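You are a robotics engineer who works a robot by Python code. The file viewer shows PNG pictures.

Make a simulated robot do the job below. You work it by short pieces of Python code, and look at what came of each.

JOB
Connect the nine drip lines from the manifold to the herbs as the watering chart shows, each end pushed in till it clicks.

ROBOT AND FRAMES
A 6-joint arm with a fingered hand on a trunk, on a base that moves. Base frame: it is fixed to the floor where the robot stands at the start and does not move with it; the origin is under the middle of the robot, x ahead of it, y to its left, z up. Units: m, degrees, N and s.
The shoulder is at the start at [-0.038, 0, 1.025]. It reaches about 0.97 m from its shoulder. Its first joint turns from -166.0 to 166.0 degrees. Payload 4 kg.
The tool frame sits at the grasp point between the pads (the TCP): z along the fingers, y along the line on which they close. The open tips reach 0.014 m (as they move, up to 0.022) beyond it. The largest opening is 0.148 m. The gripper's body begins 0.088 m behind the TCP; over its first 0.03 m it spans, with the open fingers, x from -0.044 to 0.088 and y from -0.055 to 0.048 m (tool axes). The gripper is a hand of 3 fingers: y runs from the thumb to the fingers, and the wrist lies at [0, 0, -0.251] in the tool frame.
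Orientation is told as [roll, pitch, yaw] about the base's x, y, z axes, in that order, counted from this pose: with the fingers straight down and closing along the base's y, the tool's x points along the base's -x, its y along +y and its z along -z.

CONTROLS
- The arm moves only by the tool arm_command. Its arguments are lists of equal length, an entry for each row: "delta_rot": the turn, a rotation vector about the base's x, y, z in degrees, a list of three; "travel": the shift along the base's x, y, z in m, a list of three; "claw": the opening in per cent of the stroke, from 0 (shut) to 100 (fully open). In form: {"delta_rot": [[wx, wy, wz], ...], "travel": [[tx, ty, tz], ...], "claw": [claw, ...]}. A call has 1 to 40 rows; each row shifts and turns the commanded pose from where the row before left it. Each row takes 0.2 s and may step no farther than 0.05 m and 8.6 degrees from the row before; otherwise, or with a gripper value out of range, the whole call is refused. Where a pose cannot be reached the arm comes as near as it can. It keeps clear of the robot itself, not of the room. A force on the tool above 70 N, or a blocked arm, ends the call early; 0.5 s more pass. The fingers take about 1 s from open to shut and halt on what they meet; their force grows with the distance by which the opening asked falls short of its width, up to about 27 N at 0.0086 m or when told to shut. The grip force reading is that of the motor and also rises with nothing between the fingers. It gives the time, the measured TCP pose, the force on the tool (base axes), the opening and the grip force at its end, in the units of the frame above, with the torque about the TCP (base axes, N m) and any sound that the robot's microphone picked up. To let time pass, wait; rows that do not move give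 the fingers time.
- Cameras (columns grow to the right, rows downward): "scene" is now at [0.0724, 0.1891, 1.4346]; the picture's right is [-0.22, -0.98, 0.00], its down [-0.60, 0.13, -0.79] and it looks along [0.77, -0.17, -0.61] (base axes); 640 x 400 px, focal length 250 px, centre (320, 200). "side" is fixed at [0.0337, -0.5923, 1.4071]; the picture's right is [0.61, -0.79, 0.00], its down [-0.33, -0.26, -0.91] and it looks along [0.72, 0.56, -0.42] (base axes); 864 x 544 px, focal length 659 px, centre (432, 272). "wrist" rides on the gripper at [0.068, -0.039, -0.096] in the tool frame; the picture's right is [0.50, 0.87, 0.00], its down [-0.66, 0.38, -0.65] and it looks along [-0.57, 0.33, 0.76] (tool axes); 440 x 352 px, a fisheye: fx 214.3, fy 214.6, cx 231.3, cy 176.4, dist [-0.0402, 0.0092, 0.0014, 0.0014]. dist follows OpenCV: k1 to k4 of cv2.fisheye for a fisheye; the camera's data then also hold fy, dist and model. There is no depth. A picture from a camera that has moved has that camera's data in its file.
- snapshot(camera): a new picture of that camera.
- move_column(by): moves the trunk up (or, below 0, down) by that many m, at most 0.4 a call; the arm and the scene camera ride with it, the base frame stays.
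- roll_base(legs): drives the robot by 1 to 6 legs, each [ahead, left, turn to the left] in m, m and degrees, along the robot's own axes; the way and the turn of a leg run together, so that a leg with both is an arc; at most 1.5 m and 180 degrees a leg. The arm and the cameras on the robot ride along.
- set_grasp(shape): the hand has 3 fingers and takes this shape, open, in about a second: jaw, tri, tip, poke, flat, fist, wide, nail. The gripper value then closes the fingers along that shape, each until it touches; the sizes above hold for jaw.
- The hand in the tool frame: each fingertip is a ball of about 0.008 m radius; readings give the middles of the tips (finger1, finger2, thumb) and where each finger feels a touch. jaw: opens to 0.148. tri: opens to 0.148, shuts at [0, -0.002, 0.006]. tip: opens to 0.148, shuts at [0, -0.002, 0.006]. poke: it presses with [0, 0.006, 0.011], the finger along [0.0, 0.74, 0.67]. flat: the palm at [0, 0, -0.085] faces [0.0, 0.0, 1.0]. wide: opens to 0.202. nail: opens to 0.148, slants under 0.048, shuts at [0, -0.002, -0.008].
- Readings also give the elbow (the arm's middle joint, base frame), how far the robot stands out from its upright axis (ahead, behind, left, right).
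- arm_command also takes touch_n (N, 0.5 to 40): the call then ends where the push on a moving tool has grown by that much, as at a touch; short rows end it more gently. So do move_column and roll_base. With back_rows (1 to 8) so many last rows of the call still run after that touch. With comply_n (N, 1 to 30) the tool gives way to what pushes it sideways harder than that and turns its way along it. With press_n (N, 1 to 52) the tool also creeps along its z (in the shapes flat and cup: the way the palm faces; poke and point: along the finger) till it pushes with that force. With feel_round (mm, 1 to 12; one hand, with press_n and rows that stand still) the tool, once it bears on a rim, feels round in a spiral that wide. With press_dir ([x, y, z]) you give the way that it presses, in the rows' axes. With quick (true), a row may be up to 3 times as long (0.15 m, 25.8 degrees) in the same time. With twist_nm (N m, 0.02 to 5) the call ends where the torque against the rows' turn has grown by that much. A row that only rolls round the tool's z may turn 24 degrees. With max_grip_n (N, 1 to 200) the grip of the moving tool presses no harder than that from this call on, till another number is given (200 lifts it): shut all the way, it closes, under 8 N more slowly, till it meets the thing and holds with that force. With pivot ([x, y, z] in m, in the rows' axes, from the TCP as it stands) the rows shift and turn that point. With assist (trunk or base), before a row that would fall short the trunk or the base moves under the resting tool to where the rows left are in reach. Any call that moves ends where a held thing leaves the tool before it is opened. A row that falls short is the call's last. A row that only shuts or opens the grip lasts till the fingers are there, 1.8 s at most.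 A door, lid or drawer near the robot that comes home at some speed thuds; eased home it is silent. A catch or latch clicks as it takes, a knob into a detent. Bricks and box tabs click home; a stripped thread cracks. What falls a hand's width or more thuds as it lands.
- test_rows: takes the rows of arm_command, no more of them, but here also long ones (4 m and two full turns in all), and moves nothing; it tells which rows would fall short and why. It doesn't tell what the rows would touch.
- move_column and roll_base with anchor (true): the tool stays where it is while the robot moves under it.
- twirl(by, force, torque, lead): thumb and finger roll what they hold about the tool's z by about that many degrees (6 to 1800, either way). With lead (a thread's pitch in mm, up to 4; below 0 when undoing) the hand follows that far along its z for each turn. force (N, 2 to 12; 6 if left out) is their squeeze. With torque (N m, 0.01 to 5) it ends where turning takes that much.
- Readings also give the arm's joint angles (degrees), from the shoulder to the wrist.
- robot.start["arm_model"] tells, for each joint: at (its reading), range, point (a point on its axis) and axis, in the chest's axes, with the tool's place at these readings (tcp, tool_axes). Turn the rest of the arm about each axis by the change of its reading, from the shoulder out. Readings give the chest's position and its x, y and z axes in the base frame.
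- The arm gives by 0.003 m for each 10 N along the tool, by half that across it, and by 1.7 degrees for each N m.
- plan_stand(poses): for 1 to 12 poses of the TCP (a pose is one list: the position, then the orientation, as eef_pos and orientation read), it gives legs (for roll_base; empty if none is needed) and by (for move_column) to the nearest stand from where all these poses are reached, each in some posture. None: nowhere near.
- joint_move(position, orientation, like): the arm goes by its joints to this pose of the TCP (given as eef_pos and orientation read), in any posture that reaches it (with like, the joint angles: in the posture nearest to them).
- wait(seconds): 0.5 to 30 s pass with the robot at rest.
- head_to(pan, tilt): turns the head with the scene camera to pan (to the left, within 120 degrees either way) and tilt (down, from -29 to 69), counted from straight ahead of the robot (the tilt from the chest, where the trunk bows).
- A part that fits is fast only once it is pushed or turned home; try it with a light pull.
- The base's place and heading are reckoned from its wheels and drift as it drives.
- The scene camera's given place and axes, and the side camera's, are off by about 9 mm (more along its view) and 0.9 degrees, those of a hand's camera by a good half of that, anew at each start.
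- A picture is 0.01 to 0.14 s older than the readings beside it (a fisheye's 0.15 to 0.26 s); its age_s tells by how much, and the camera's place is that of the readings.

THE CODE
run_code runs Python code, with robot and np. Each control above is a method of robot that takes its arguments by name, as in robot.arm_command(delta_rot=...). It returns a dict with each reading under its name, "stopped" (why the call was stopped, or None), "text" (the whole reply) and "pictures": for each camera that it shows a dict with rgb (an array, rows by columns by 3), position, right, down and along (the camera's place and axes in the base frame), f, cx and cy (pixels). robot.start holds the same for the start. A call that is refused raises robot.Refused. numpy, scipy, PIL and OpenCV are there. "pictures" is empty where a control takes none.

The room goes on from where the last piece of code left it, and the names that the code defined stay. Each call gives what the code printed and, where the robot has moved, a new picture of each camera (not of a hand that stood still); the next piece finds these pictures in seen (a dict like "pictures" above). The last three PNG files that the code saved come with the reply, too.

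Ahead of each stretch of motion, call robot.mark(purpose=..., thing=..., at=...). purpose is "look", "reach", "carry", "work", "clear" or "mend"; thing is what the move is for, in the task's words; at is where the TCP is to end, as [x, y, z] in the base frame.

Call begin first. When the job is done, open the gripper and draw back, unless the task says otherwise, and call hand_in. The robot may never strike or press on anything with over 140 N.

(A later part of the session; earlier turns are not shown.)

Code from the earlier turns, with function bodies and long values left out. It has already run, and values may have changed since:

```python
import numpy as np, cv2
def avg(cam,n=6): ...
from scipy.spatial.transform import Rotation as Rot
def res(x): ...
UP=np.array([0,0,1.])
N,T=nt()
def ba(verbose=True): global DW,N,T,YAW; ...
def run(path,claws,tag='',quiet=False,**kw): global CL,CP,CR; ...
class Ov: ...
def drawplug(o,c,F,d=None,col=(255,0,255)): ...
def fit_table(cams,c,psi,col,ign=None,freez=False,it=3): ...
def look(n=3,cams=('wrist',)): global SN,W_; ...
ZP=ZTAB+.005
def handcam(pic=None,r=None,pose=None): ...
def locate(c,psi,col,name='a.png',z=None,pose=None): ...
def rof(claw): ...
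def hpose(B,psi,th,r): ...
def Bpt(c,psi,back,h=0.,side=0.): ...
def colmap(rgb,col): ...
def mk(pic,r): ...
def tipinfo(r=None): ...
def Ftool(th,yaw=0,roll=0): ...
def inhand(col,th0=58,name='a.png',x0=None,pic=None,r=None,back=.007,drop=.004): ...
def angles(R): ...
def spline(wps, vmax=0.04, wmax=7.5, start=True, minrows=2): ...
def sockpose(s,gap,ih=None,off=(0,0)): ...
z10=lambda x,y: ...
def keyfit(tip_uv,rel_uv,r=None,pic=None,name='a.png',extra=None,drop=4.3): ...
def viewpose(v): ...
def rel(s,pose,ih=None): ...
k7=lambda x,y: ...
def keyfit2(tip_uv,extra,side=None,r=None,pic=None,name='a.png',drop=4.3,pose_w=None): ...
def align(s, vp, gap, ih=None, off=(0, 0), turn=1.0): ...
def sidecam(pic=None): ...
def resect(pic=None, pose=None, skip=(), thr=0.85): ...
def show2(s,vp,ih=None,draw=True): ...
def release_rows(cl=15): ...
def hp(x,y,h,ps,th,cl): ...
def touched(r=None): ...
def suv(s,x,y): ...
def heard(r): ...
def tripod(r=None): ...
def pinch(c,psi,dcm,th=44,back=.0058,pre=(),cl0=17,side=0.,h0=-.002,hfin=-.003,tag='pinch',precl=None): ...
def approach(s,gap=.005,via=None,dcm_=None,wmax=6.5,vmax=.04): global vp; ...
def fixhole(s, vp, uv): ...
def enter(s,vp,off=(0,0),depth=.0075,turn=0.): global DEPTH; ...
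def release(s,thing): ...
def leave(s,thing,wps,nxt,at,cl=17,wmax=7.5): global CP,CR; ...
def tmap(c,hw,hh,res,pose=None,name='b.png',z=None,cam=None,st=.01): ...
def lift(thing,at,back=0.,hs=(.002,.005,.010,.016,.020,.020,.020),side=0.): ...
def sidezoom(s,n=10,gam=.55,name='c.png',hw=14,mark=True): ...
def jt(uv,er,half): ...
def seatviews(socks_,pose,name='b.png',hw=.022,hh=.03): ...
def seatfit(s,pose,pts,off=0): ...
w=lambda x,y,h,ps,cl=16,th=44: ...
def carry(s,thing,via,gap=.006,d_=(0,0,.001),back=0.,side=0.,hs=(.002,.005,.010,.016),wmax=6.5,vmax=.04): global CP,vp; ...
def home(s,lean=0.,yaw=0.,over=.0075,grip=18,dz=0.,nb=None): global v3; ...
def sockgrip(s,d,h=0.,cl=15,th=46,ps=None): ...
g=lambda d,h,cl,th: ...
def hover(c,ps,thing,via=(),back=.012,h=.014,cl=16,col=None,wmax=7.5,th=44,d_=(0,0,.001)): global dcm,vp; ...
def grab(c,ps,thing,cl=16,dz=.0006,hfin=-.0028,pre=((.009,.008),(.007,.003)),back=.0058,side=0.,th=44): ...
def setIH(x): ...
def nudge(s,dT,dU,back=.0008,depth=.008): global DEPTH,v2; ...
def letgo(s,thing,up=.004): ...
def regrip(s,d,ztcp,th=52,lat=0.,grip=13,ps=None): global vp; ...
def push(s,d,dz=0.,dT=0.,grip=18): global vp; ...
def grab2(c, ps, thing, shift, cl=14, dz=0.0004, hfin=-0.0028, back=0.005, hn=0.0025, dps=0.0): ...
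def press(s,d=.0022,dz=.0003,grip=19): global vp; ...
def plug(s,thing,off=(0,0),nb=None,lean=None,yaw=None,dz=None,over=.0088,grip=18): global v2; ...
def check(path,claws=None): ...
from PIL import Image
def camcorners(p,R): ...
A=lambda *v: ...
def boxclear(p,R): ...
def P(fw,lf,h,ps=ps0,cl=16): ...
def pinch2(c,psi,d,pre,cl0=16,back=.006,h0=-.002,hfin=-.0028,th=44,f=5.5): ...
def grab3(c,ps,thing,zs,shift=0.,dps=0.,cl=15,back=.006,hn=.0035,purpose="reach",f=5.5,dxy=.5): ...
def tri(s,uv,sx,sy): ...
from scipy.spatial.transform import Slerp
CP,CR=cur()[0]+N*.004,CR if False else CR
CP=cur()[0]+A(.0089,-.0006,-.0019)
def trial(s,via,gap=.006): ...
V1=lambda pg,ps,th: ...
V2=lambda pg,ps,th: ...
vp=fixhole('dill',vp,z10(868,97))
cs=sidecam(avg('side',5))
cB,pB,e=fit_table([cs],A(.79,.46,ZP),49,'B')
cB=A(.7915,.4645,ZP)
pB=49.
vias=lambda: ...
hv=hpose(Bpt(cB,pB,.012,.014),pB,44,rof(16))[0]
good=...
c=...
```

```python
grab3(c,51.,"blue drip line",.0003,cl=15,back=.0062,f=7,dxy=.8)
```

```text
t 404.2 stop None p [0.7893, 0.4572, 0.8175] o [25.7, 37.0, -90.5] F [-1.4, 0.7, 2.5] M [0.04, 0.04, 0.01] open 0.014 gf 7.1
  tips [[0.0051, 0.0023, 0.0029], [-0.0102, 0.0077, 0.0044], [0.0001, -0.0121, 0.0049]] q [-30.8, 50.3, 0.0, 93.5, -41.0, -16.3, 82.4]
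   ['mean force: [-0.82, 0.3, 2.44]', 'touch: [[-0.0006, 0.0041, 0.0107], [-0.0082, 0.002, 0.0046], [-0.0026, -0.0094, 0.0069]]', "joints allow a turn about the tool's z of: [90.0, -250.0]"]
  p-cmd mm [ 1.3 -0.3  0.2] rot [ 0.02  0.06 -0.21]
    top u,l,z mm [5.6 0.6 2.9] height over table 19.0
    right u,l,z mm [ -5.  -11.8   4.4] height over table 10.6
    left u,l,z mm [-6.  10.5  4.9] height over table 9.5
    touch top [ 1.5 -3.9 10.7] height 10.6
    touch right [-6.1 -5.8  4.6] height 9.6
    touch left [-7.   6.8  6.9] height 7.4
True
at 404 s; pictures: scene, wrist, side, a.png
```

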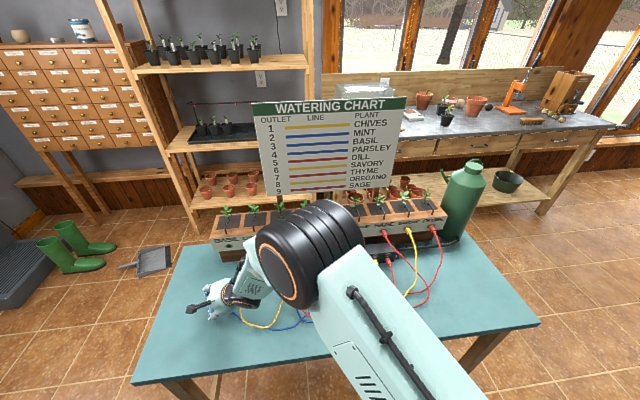

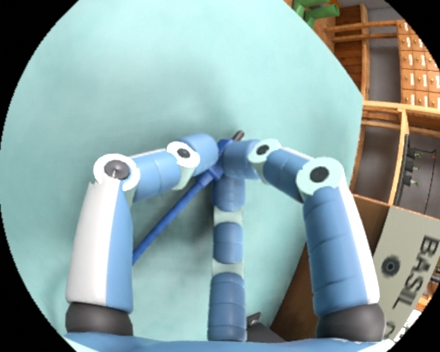

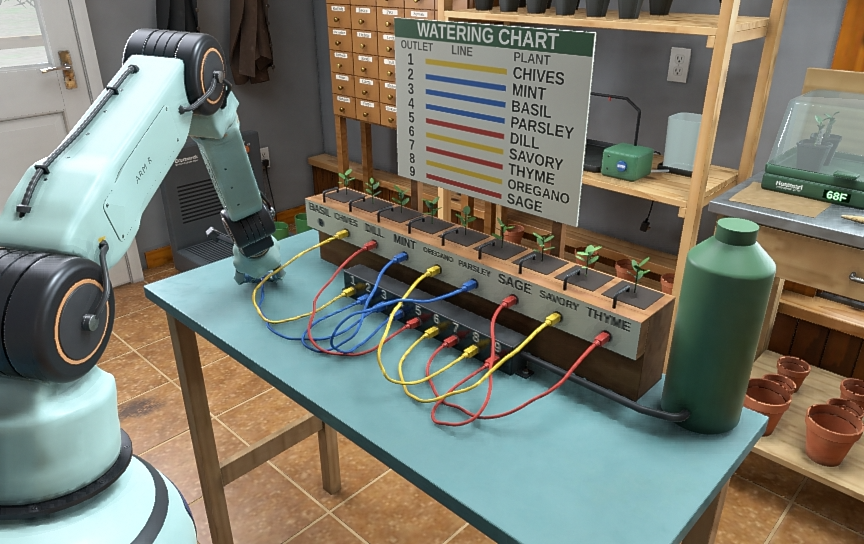

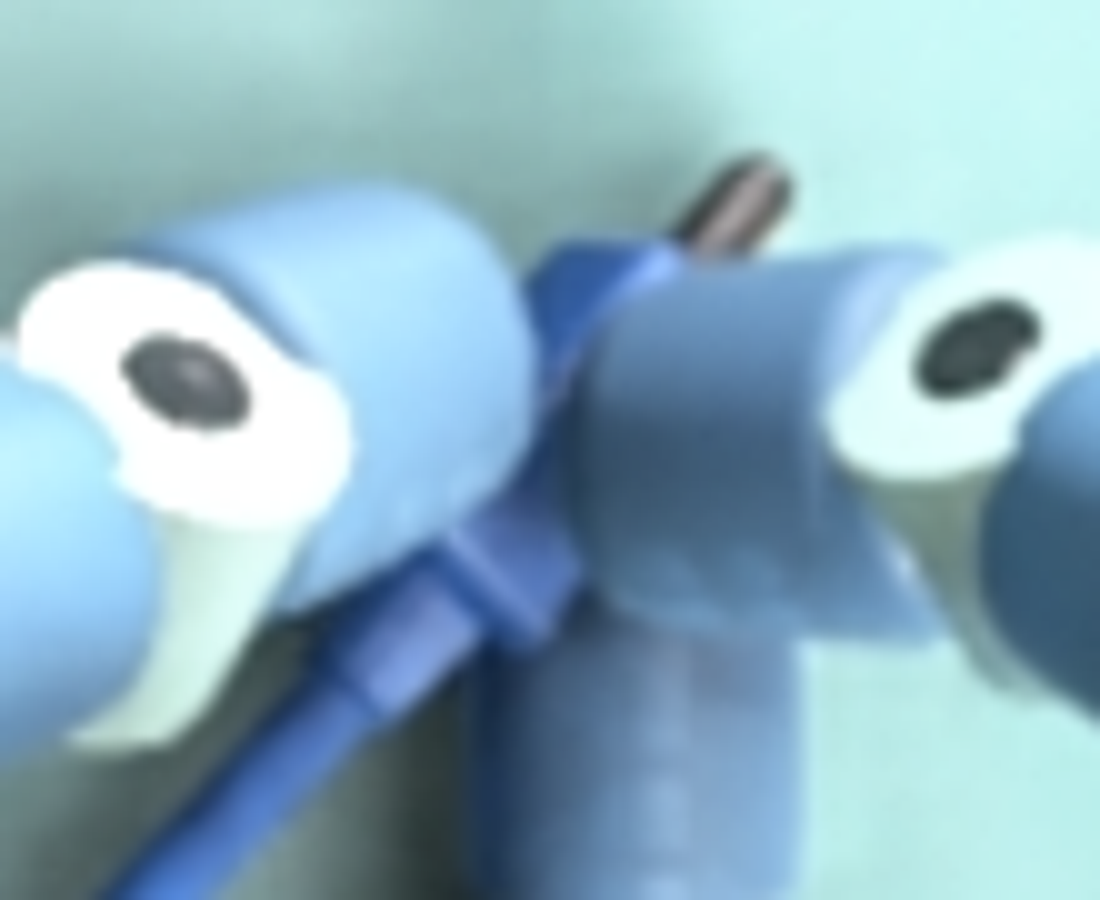

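```python
IH=keyfit2(z10(758,187),[((1,1,1),z10(668,248)),((1,1,-1),z10(568,250)),((-1,-1,1),z10(533,640)),((-1,1,1),z10(447,545))],name='c.png',drop=5.)
x=IH['x'].copy(); IH=setIH([44,x[1]*.6,0,x[3]+.3,-1,-5.])
V3=lambda pg,ps,th:[(A(.80,.44,.885),32,46),(pg-N*.035+UP*.001,ps+9,th+.5)]
carry('basil',"blue drip line",V3,back=.003,d_=(0,-.0005,.0006),vmax=.034,hs=(.002,.005,.009,.015,.022))
```

```text
in hand: th,yaw,roll,fwd,left,up [43.4  4.4  0.2  6.9 -0.7 -5.5] sd [1.4 1.1 3.5 0.4 0.4 0.8] res [-0.5  0.4  0.4 -0.   0.8 -1.4  1.   0.8 -0.9 -0.4 -0.3  0.9  0.  -0.   0.1 -0.4] tip u,l,z [12.4  1.  29.2]
17 rows: every row is in reach
  qmin [-39.  40.   0.  75. -44. -37. -20.] qmax [-31.  50.   0.  99. 109. -14.  85.] max step [ 1.  2.  0.  5. 23.  5. 17.]
t 408.1 stop None p [0.8744, 0.4042, 0.919] o [25.7, 37.1, -149.3] F [-0.5, -0.7, -0.2] M [-0.01, -0.02, 0.03] open 0.0137 gf 3.1
  tips [[0.008, 0.0051, 0.0044], [-0.0121, 0.0074, 0.0053], [0.0, -0.0142, 0.0062]] q [-38.6, 48.7, 0.0, 75.2, 109.5, -37.1, -20.0]
   ['mean force: [0.8, 0.22, -0.19]', 'touch: [-, [-0.0091, 0.001, 0.0053], [-0.0026, -0.0088, 0.006]]', "joints allow a turn about the tool's z of: [190.0, -150.0]"]
  p-cmd mm [-1.5  2.8 -0.6] rot [ 0.11 -0.07 -0.02]
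    top u,l,z mm [ 9.5 -0.4  4.4] height over table 122.1
    right u,l,z mm [ -6.8 -12.5   5.3] height over table 110.2
    left u,l,z mm [-7.1 12.3  6.2] height over table 109.3
    touch right [-7.4 -5.4  5.3] height 109.7
    touch left [-6.7  6.3  6. ] height 109.8
rings ['basil'] corr [-0.01 -0.   -0.03 -0.92 -2.02  0.36] rms 1.01
basil tip: gap 7.9 right 0.7 up 0.7 mm; axis right 0.1 up 0.1 deg
wrist origin (185, 95) x10; side origin (np.int64(290), np.int64(201)) x20 from column 900
at 408 s; pictures: scene, wrist, side, b.png, a.png, c.png
```

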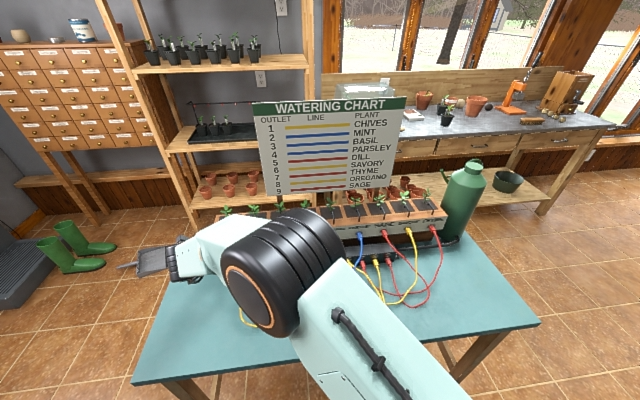

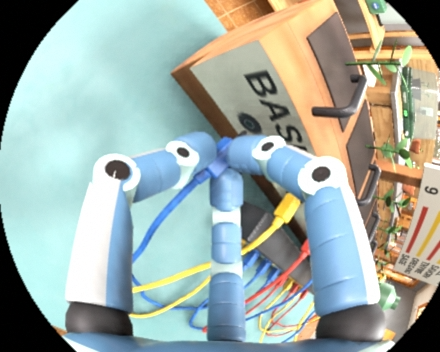

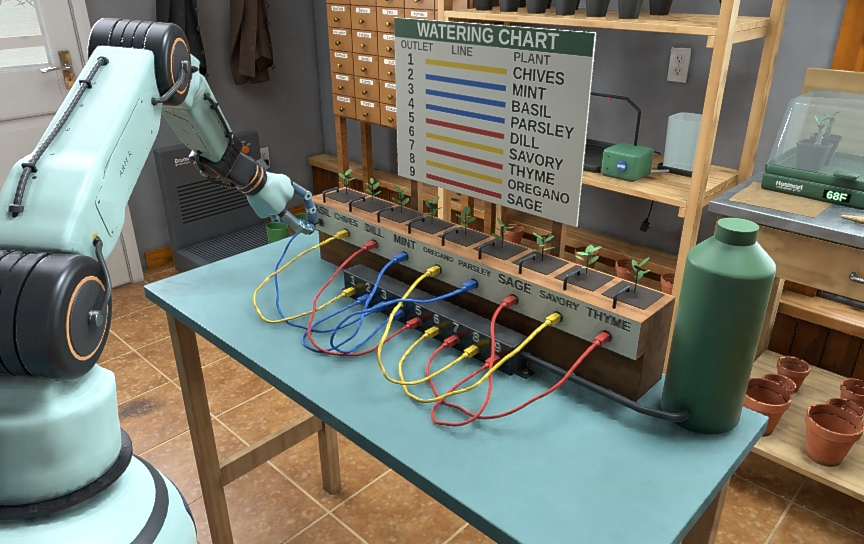

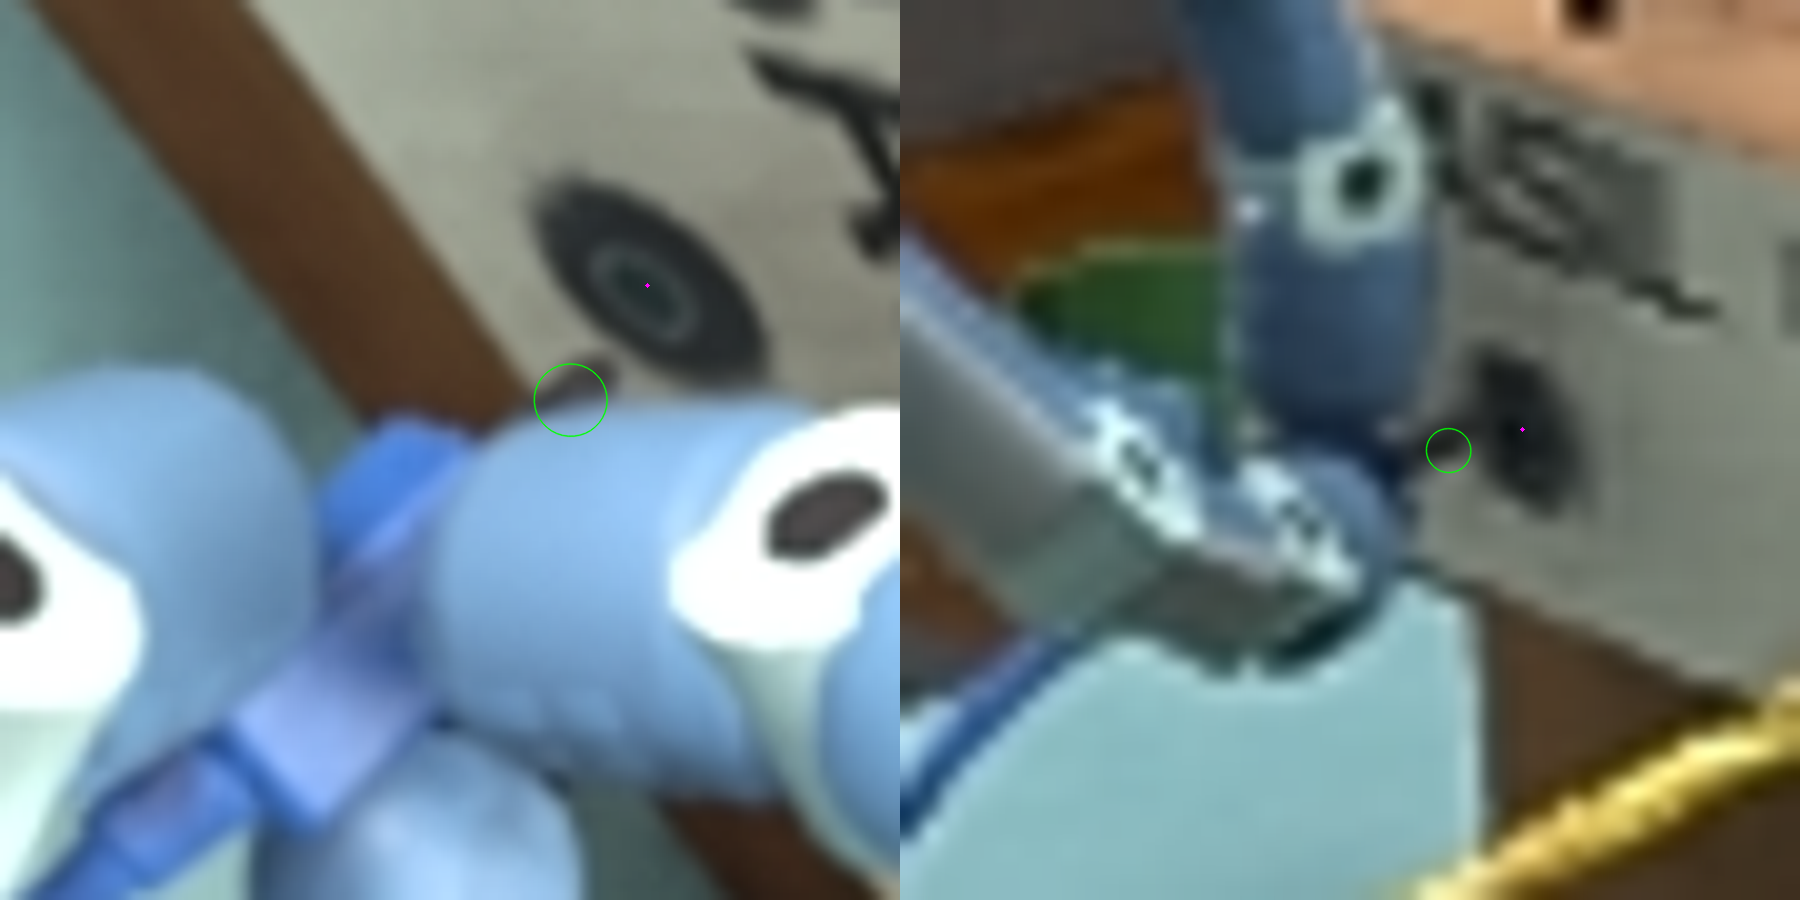

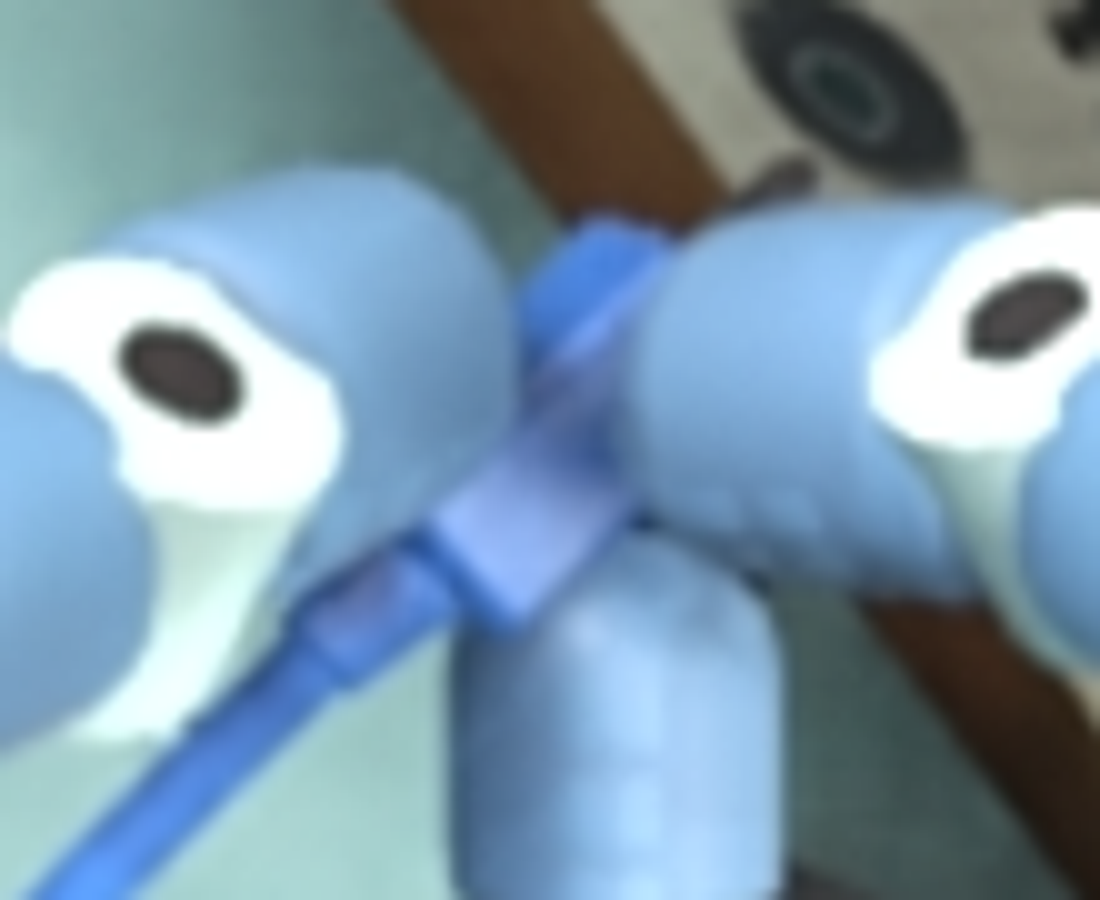

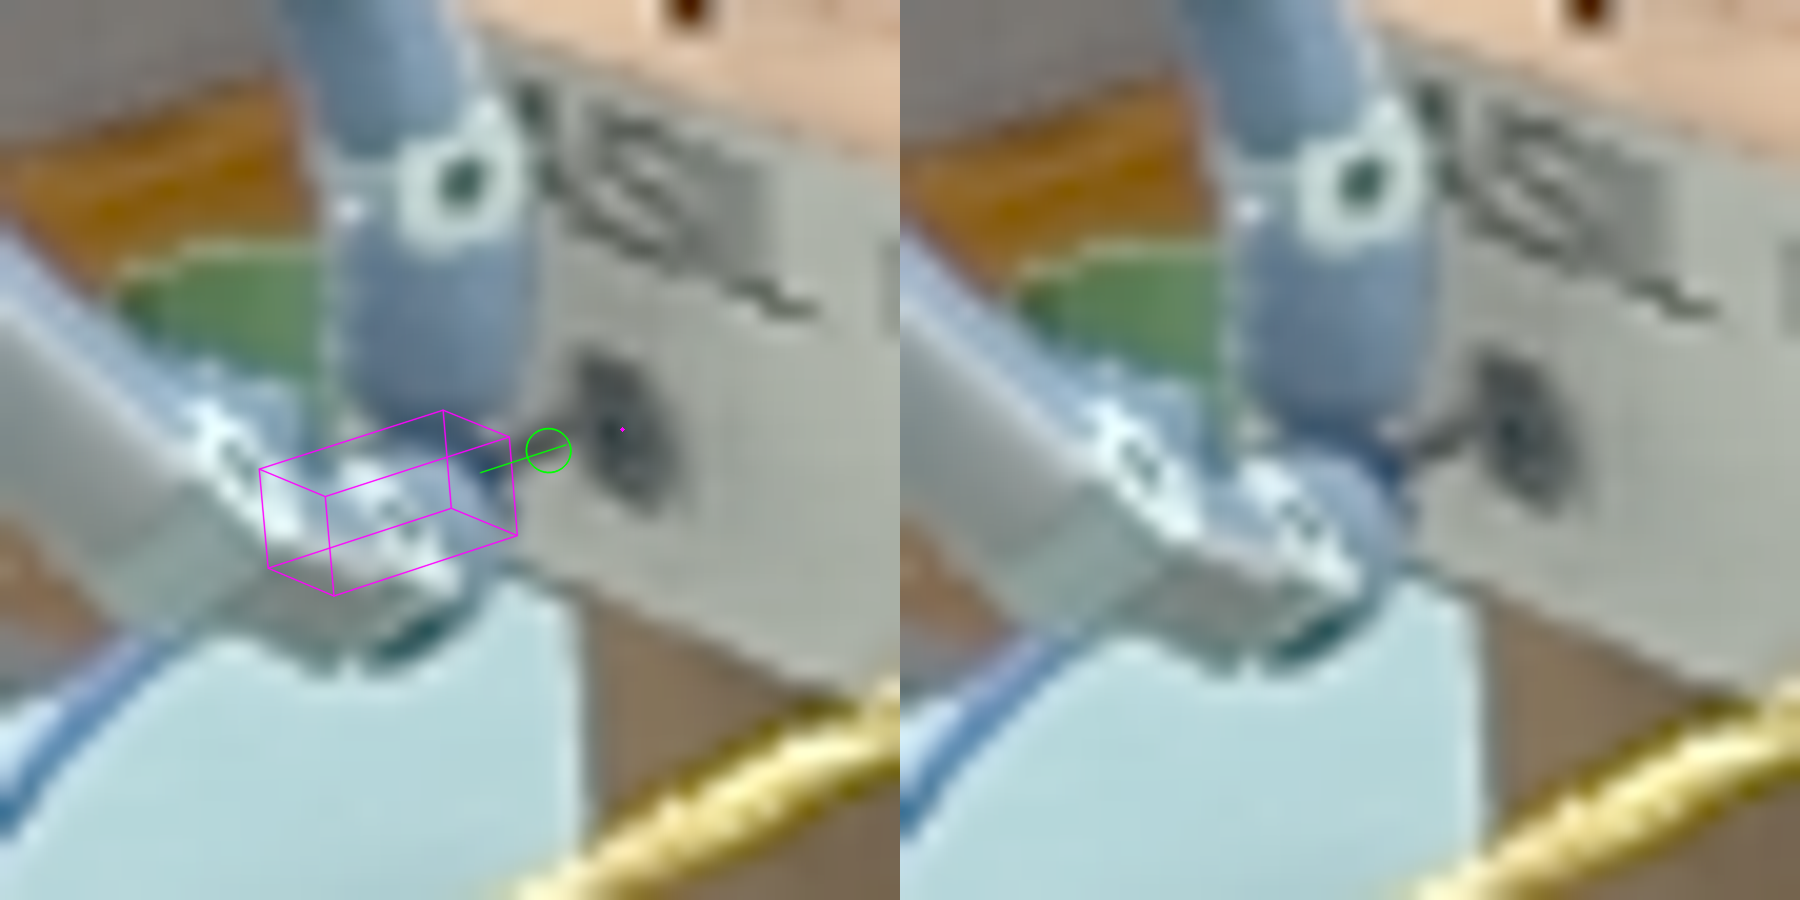

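```python
vp=fixhole('basil',vp,z10(843,92))
ex=[((1,1,-1),z10(602,224)),((-1,-1,1),z10(515,622)),((-1,1,1),z10(428,528))]
for sx,sy in ((1455,436),(1450,440),(1460,434)): tri('basil',z10(795,192),sx,sy)
IH=keyfit2(z10(795,192),ex,name='c.png',drop=5.); rel('basil',vp)
IH=keyfit2(z10(795,192),ex,side=suv('basil',1455,436),pose_w=vp,name='c.png',drop=5.); rel('basil',vp)
```

```text
hole shift mm [0.48 0.12 0.21]
miss mm 0.5 ball centre gap 8.7 right 0.7 up 2.3
miss mm 1.17 ball centre gap 8.8 right 0.6 up 2.3
miss mm 0.02 ball centre gap 8.6 right 0.8 up 2.1
in hand: th,yaw,roll,fwd,left,up [36.1  1.2  3.9  7.5 -0.7 -4.9] sd [1.7 1.3 4.6 0.4 0.4 0.8] res [-0.2  0.1  0.5 -0.5  0.3  1.  -0.3 -0.7 -0.7  0.2  0.5  0.1 -0.1  0. ] tip u,l,z [14.8  0.1 27.7]
basil tip: gap 7.0 right 0.2 up 3.3 mm; axis right 1.6 up 8.0 deg
in hand: th,yaw,roll,fwd,left,up [36.6  0.8  3.5  7.7 -0.8 -5.2] sd [1.5 1.2 4.6 0.3 0.4 0.7] res [-0.5  0.3 -0.1 -0.6  0.5 -0.5  0.4  0.8 -0.2 -1.1 -0.7  0.2  0.4  0.1 -0.3 -0.1] tip u,l,z [14.6 -0.2 28.2]
basil tip: gap 6.8 right 0.5 up 2.8 mm; axis right 1.9 up 7.4 deg
at 408 s; pictures: c.png
```

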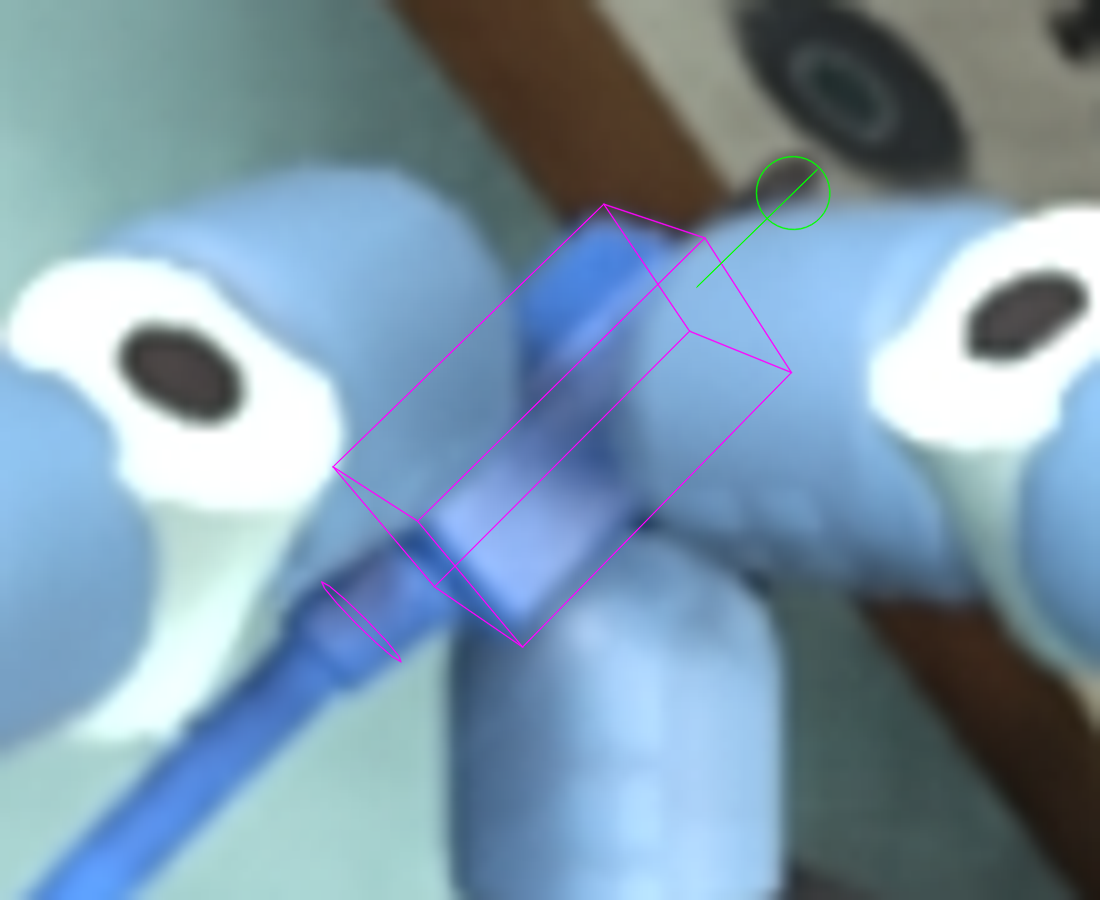

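```python
robot.mark(purpose="work",thing="blue drip line",at=[float(v) for v in DW['basil']+N*.0112-vp[1]@IH['tip']])
pg,Rg=align('basil',vp,.0025,turn=.65,off=(0,0)); pe=pg+N*(.0025+.0065)
sl=Slerp([0,1],Rot.from_matrix([CR,Rg])); p0=CP.copy()
path=[(p0+(pg-N*.001-p0)*.5,sl(.5).as_matrix()),(pg-N*.001,Rg),(pg,Rg)]+[(pg+(pe-pg)*k,Rg) for k in (.25,.5,.75,1.)]; check(path)
r=run(path,[0]*len(path),'enter',touch_n=4); tipinfo(); look(2,('wrist','side')); v2=resect(); t=rel('basil',v2); DEPTH=float(t@N)
o=Ov(handcam(pose=v2),(165,115,275,205),10); o.dot(DW['basil']); drawplug(o,v2[0]+v2[1]@IH['c'],v2[1]@IH['F']); o.save('a.png'); print(angles(CR))
```

```text
7 rows: every row is in reach
  qmin [-39.  49.   0.  69. 110. -37. -36.] qmax [-36.  50.   0.  75. 123. -36. -20.] max step [1. 0. 0. 2. 6. 1. 7.]
t 410.4 stop stopped in row 7: the force on the tool changed by as much as was asked; the commanded pose now lies on the row's line, as far along as the tool got p [0.8872, 0.4014, 0.9194] o [22.1, 33.3, -150.1] F [-2.3, 0.0, -0.2] M [0.0, 0.02, -0.01] open 0.0127 gf 5.1
  tips [[0.008, 0.0039, 0.0031], [-0.012, 0.006, 0.0056], [0.0001, -0.0135, 0.0062]] q [-36.7, 49.7, 0.0, 69.9, 122.7, -36.2, -35.2]
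   ['touch: [[0.0062, -0.0002, 0.0126], [-0.0091, 0.0009, 0.0063], [-0.0031, -0.0082, 0.0065]]', "joints allow a turn about the tool's z of: [200.0, -130.0]", "stopped in row 7: the force on the tool changed by as much as was asked; the commanded pose now lies on the row's line, as far along as the tool got"]
  p-cmd mm [-2.8  1.5  0.2] rot [ 0.28 -0.11  0.  ]
    top u,l,z mm [8.9 0.6 3.1] height over table 122.3
    right u,l,z mm [ -7.4 -11.2   5.6] height over table 110.1
    left u,l,z mm [-6.7 11.7  6.2] height over table 110.1
    touch top [ 5.3  3.3 12.6] height 112.7
    touch right [-7.4 -5.3  6.3] height 109.5
    touch left [-6.8  5.6  6.5] height 109.8
rings [] corr [0. 0. 0. 0. 0. 0.] rms 0.0
basil tip: gap -4.8 right -1.8 up -0.1 mm; axis right 0.5 up 2.7 deg
(np.float64(-6.586670921922843), np.float64(39.24938365548557))
at 410 s; pictures: scene, wrist, side, a.png
```

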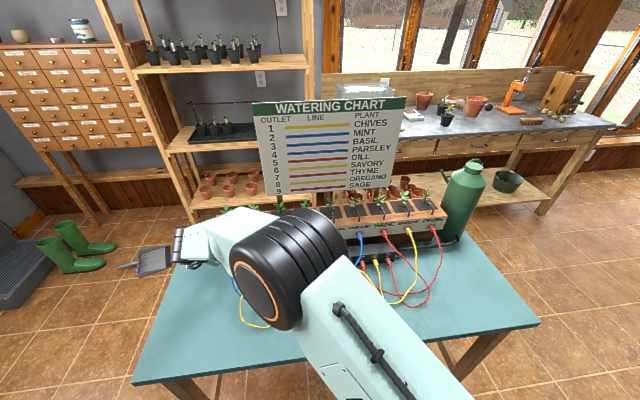

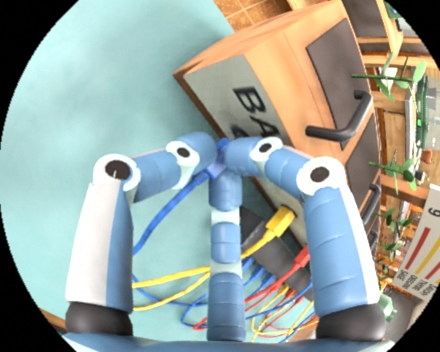

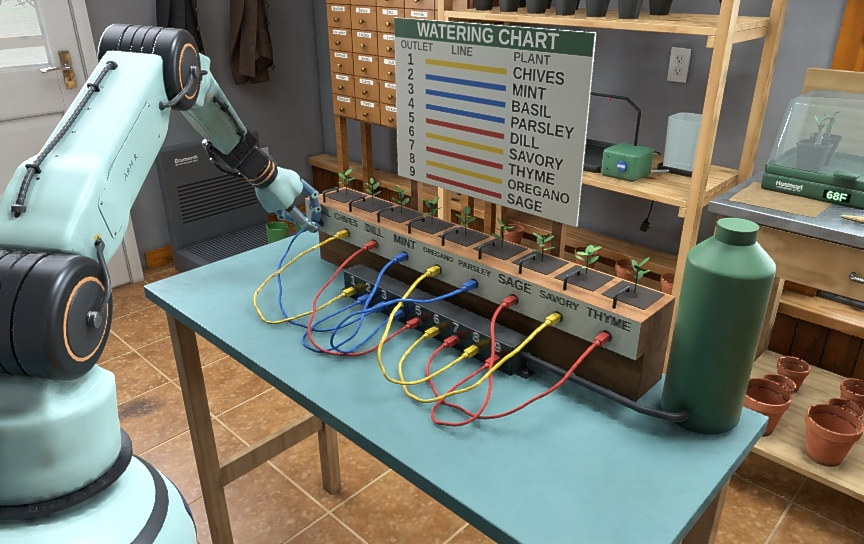

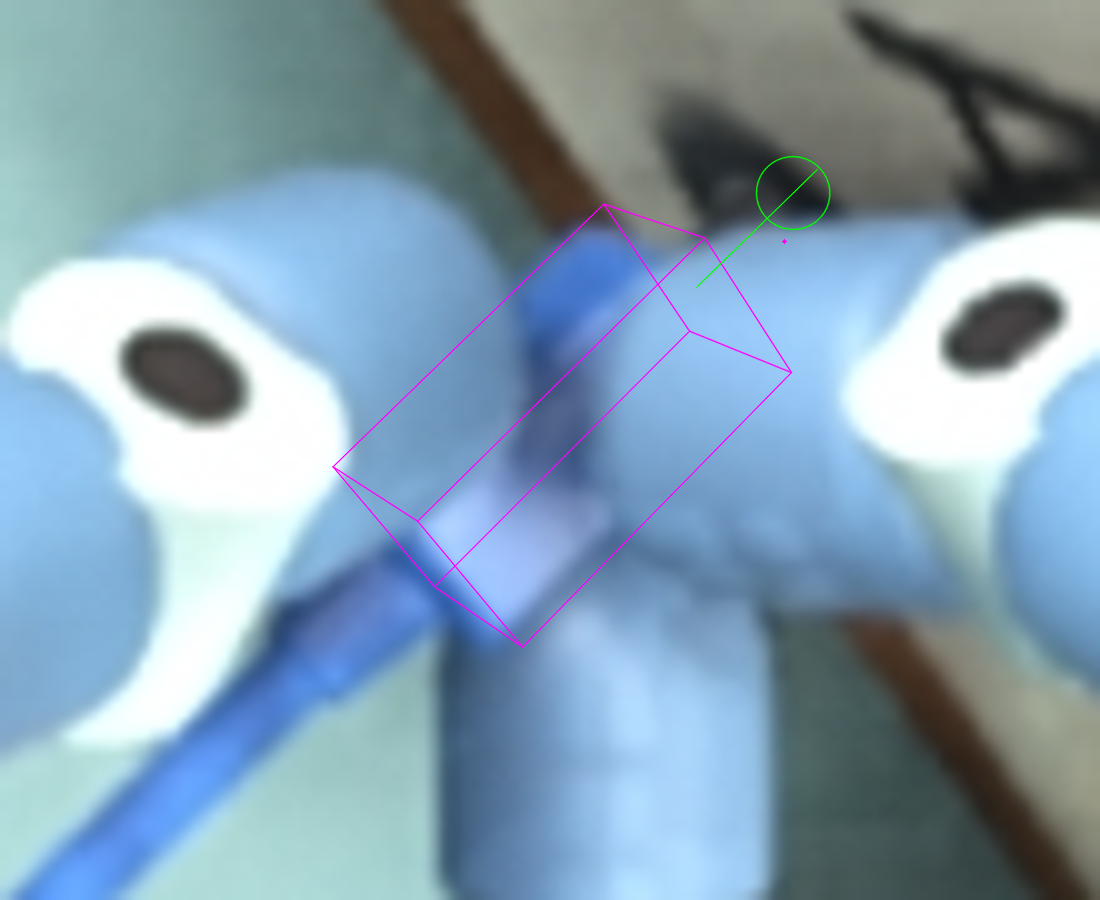

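```python
DEPTH=.0045
home('basil',lean=5.5,yaw=0.,dz=.0018,over=.0088,grip=18)
```

```text
t 412.0 stop None p [0.8962, 0.4009, 0.9219] o [26.5, 37.6, -147.5] F [-17.1, -1.0, 4.3] M [0.04, -0.17, -0.01] open 0.0135 gf 18.2
  tips [[0.0024, 0.0012, 0.0002], [-0.0111, 0.0054, 0.0052], [0.0002, -0.0137, 0.005]] q [-37.1, 50.5, 0.0, 71.3, 110.6, -35.7, -24.1]
   ['touch: [[-0.0015, -0.001, 0.0085], [-0.0086, 0.0018, 0.0054], [-0.0018, -0.0077, 0.0042]]', "joints allow a turn about the tool's z of: [190.0, -140.0]", 'heard: snap']
  p-cmd mm [-5.3  0.8  2.4] rot [-0.33 -0.06  0.03]
    top u,l,z mm [2.7 0.2 0.2] height over table 123.3
    right u,l,z mm [ -6.9 -10.2   5.2] height over table 113.0
    left u,l,z mm [-6.7 12.   5. ] height over table 113.3
    touch top [-1.8  0.1  8.5] height 114.3
    touch right [-6.5 -5.9  5.4] height 113.2
    touch left [-5.4  5.8  4.2] height 114.8
HEARD snap
rings [] corr [0. 0. 0. 0. 0. 0.] rms 0.0
basil tip: gap -14.8 right -2.3 up 5.2 mm; axis right 0.4 up 8.2 deg
at 412 s; pictures: scene, wrist, side, b.png
```

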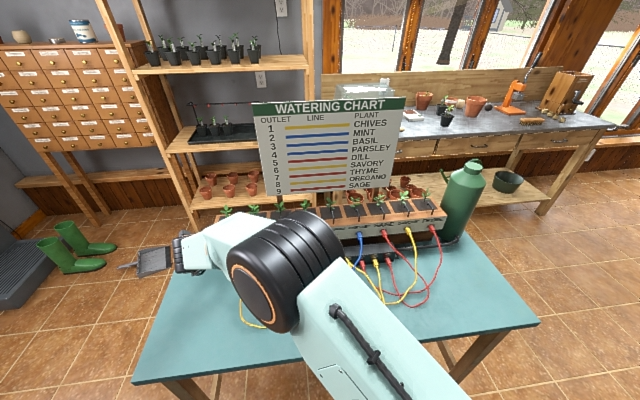

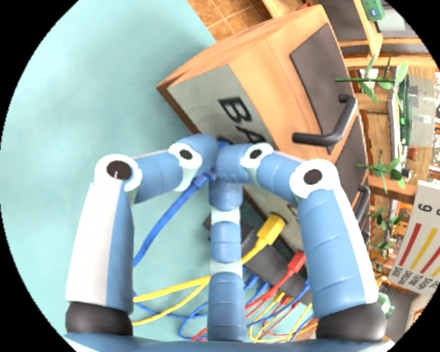

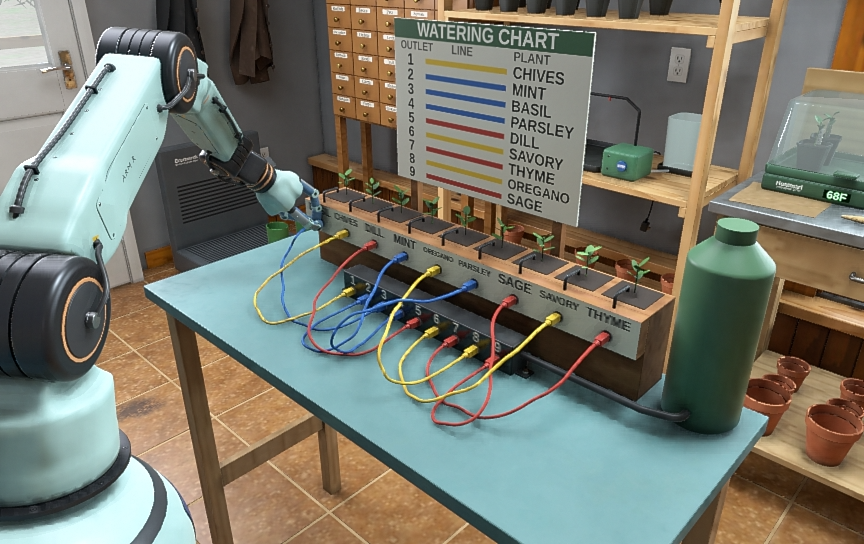

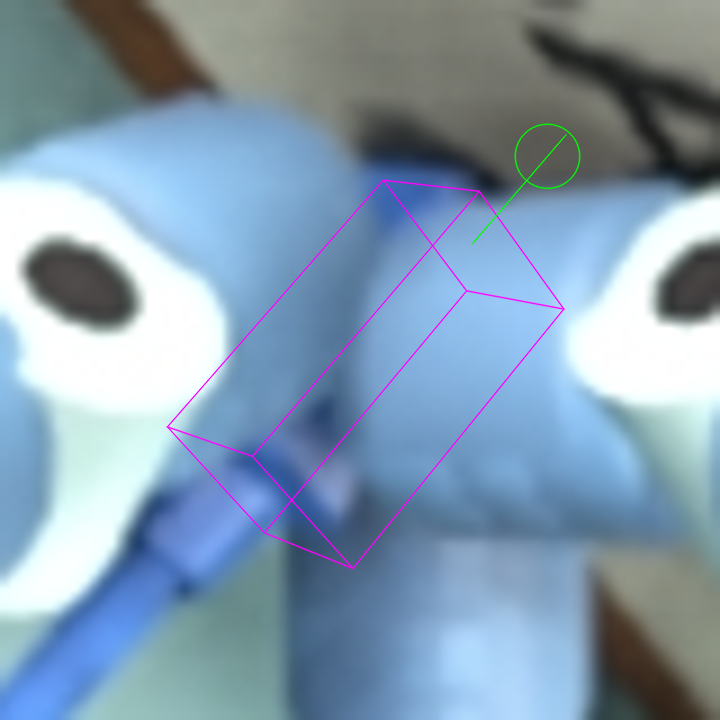

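```python
letgo('basil',"blue drip line")
pe=A(.72,.43,1.04); robot.mark(purpose="clear",thing="drip lines",at=[float(v) for v in pe])
path=spline([(CP-N*.04+UP*.025,-6,47),(pe,-8,52)]); check(path)
cl=[float(v) for v in np.interp(np.arange(len(path)),[0,2,len(path)-1],[16,20,100])]
r=run(path,cl,'back'); print(heard(r))
look(6,('wrist','side','scene'))
Image.fromarray(SN['side']['rgb'].astype(np.uint8)).crop((230,180,680,440)).resize((1800,1040),Image.BICUBIC).save('a.png')
Image.fromarray(SN['wrist']['rgb'].astype(np.uint8)).resize((1320,1056),Image.BICUBIC).save('b.png')
```

```text
released None [0.3, 0.4, 0.7] False
8 rows: every row is in reach
  qmin [-55.  28.   0.  75.  98. -51. -23.] qmax [-38.  48.   0. 100. 110. -36.  -1.] max step [3. 4. 0. 5. 4. 3. 5.]
t 415.4 stop None p [0.7218, 0.4302, 1.0392] o [32.4, 43.0, -144.7] F [0.2, -0.1, 0.8] M [0.0, 0.0, -0.02] open 0.1374 gf 0.1
  tips [[0.068, 0.0393, 0.0077], [-0.068, 0.0387, 0.0066], [-0.0001, -0.0793, 0.0073]] q [-54.9, 28.5, 0.0, 100.0, 100.2, -51.1, -1.3]
   ["joints allow a turn about the tool's z of: [170.0, -170.0]"]
  p-cmd mm [ 1.8  0.2 -0.8] rot [0.11 0.12 0.29]
False
at 416 s; pictures: scene, wrist, side, a.png, b.png
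```

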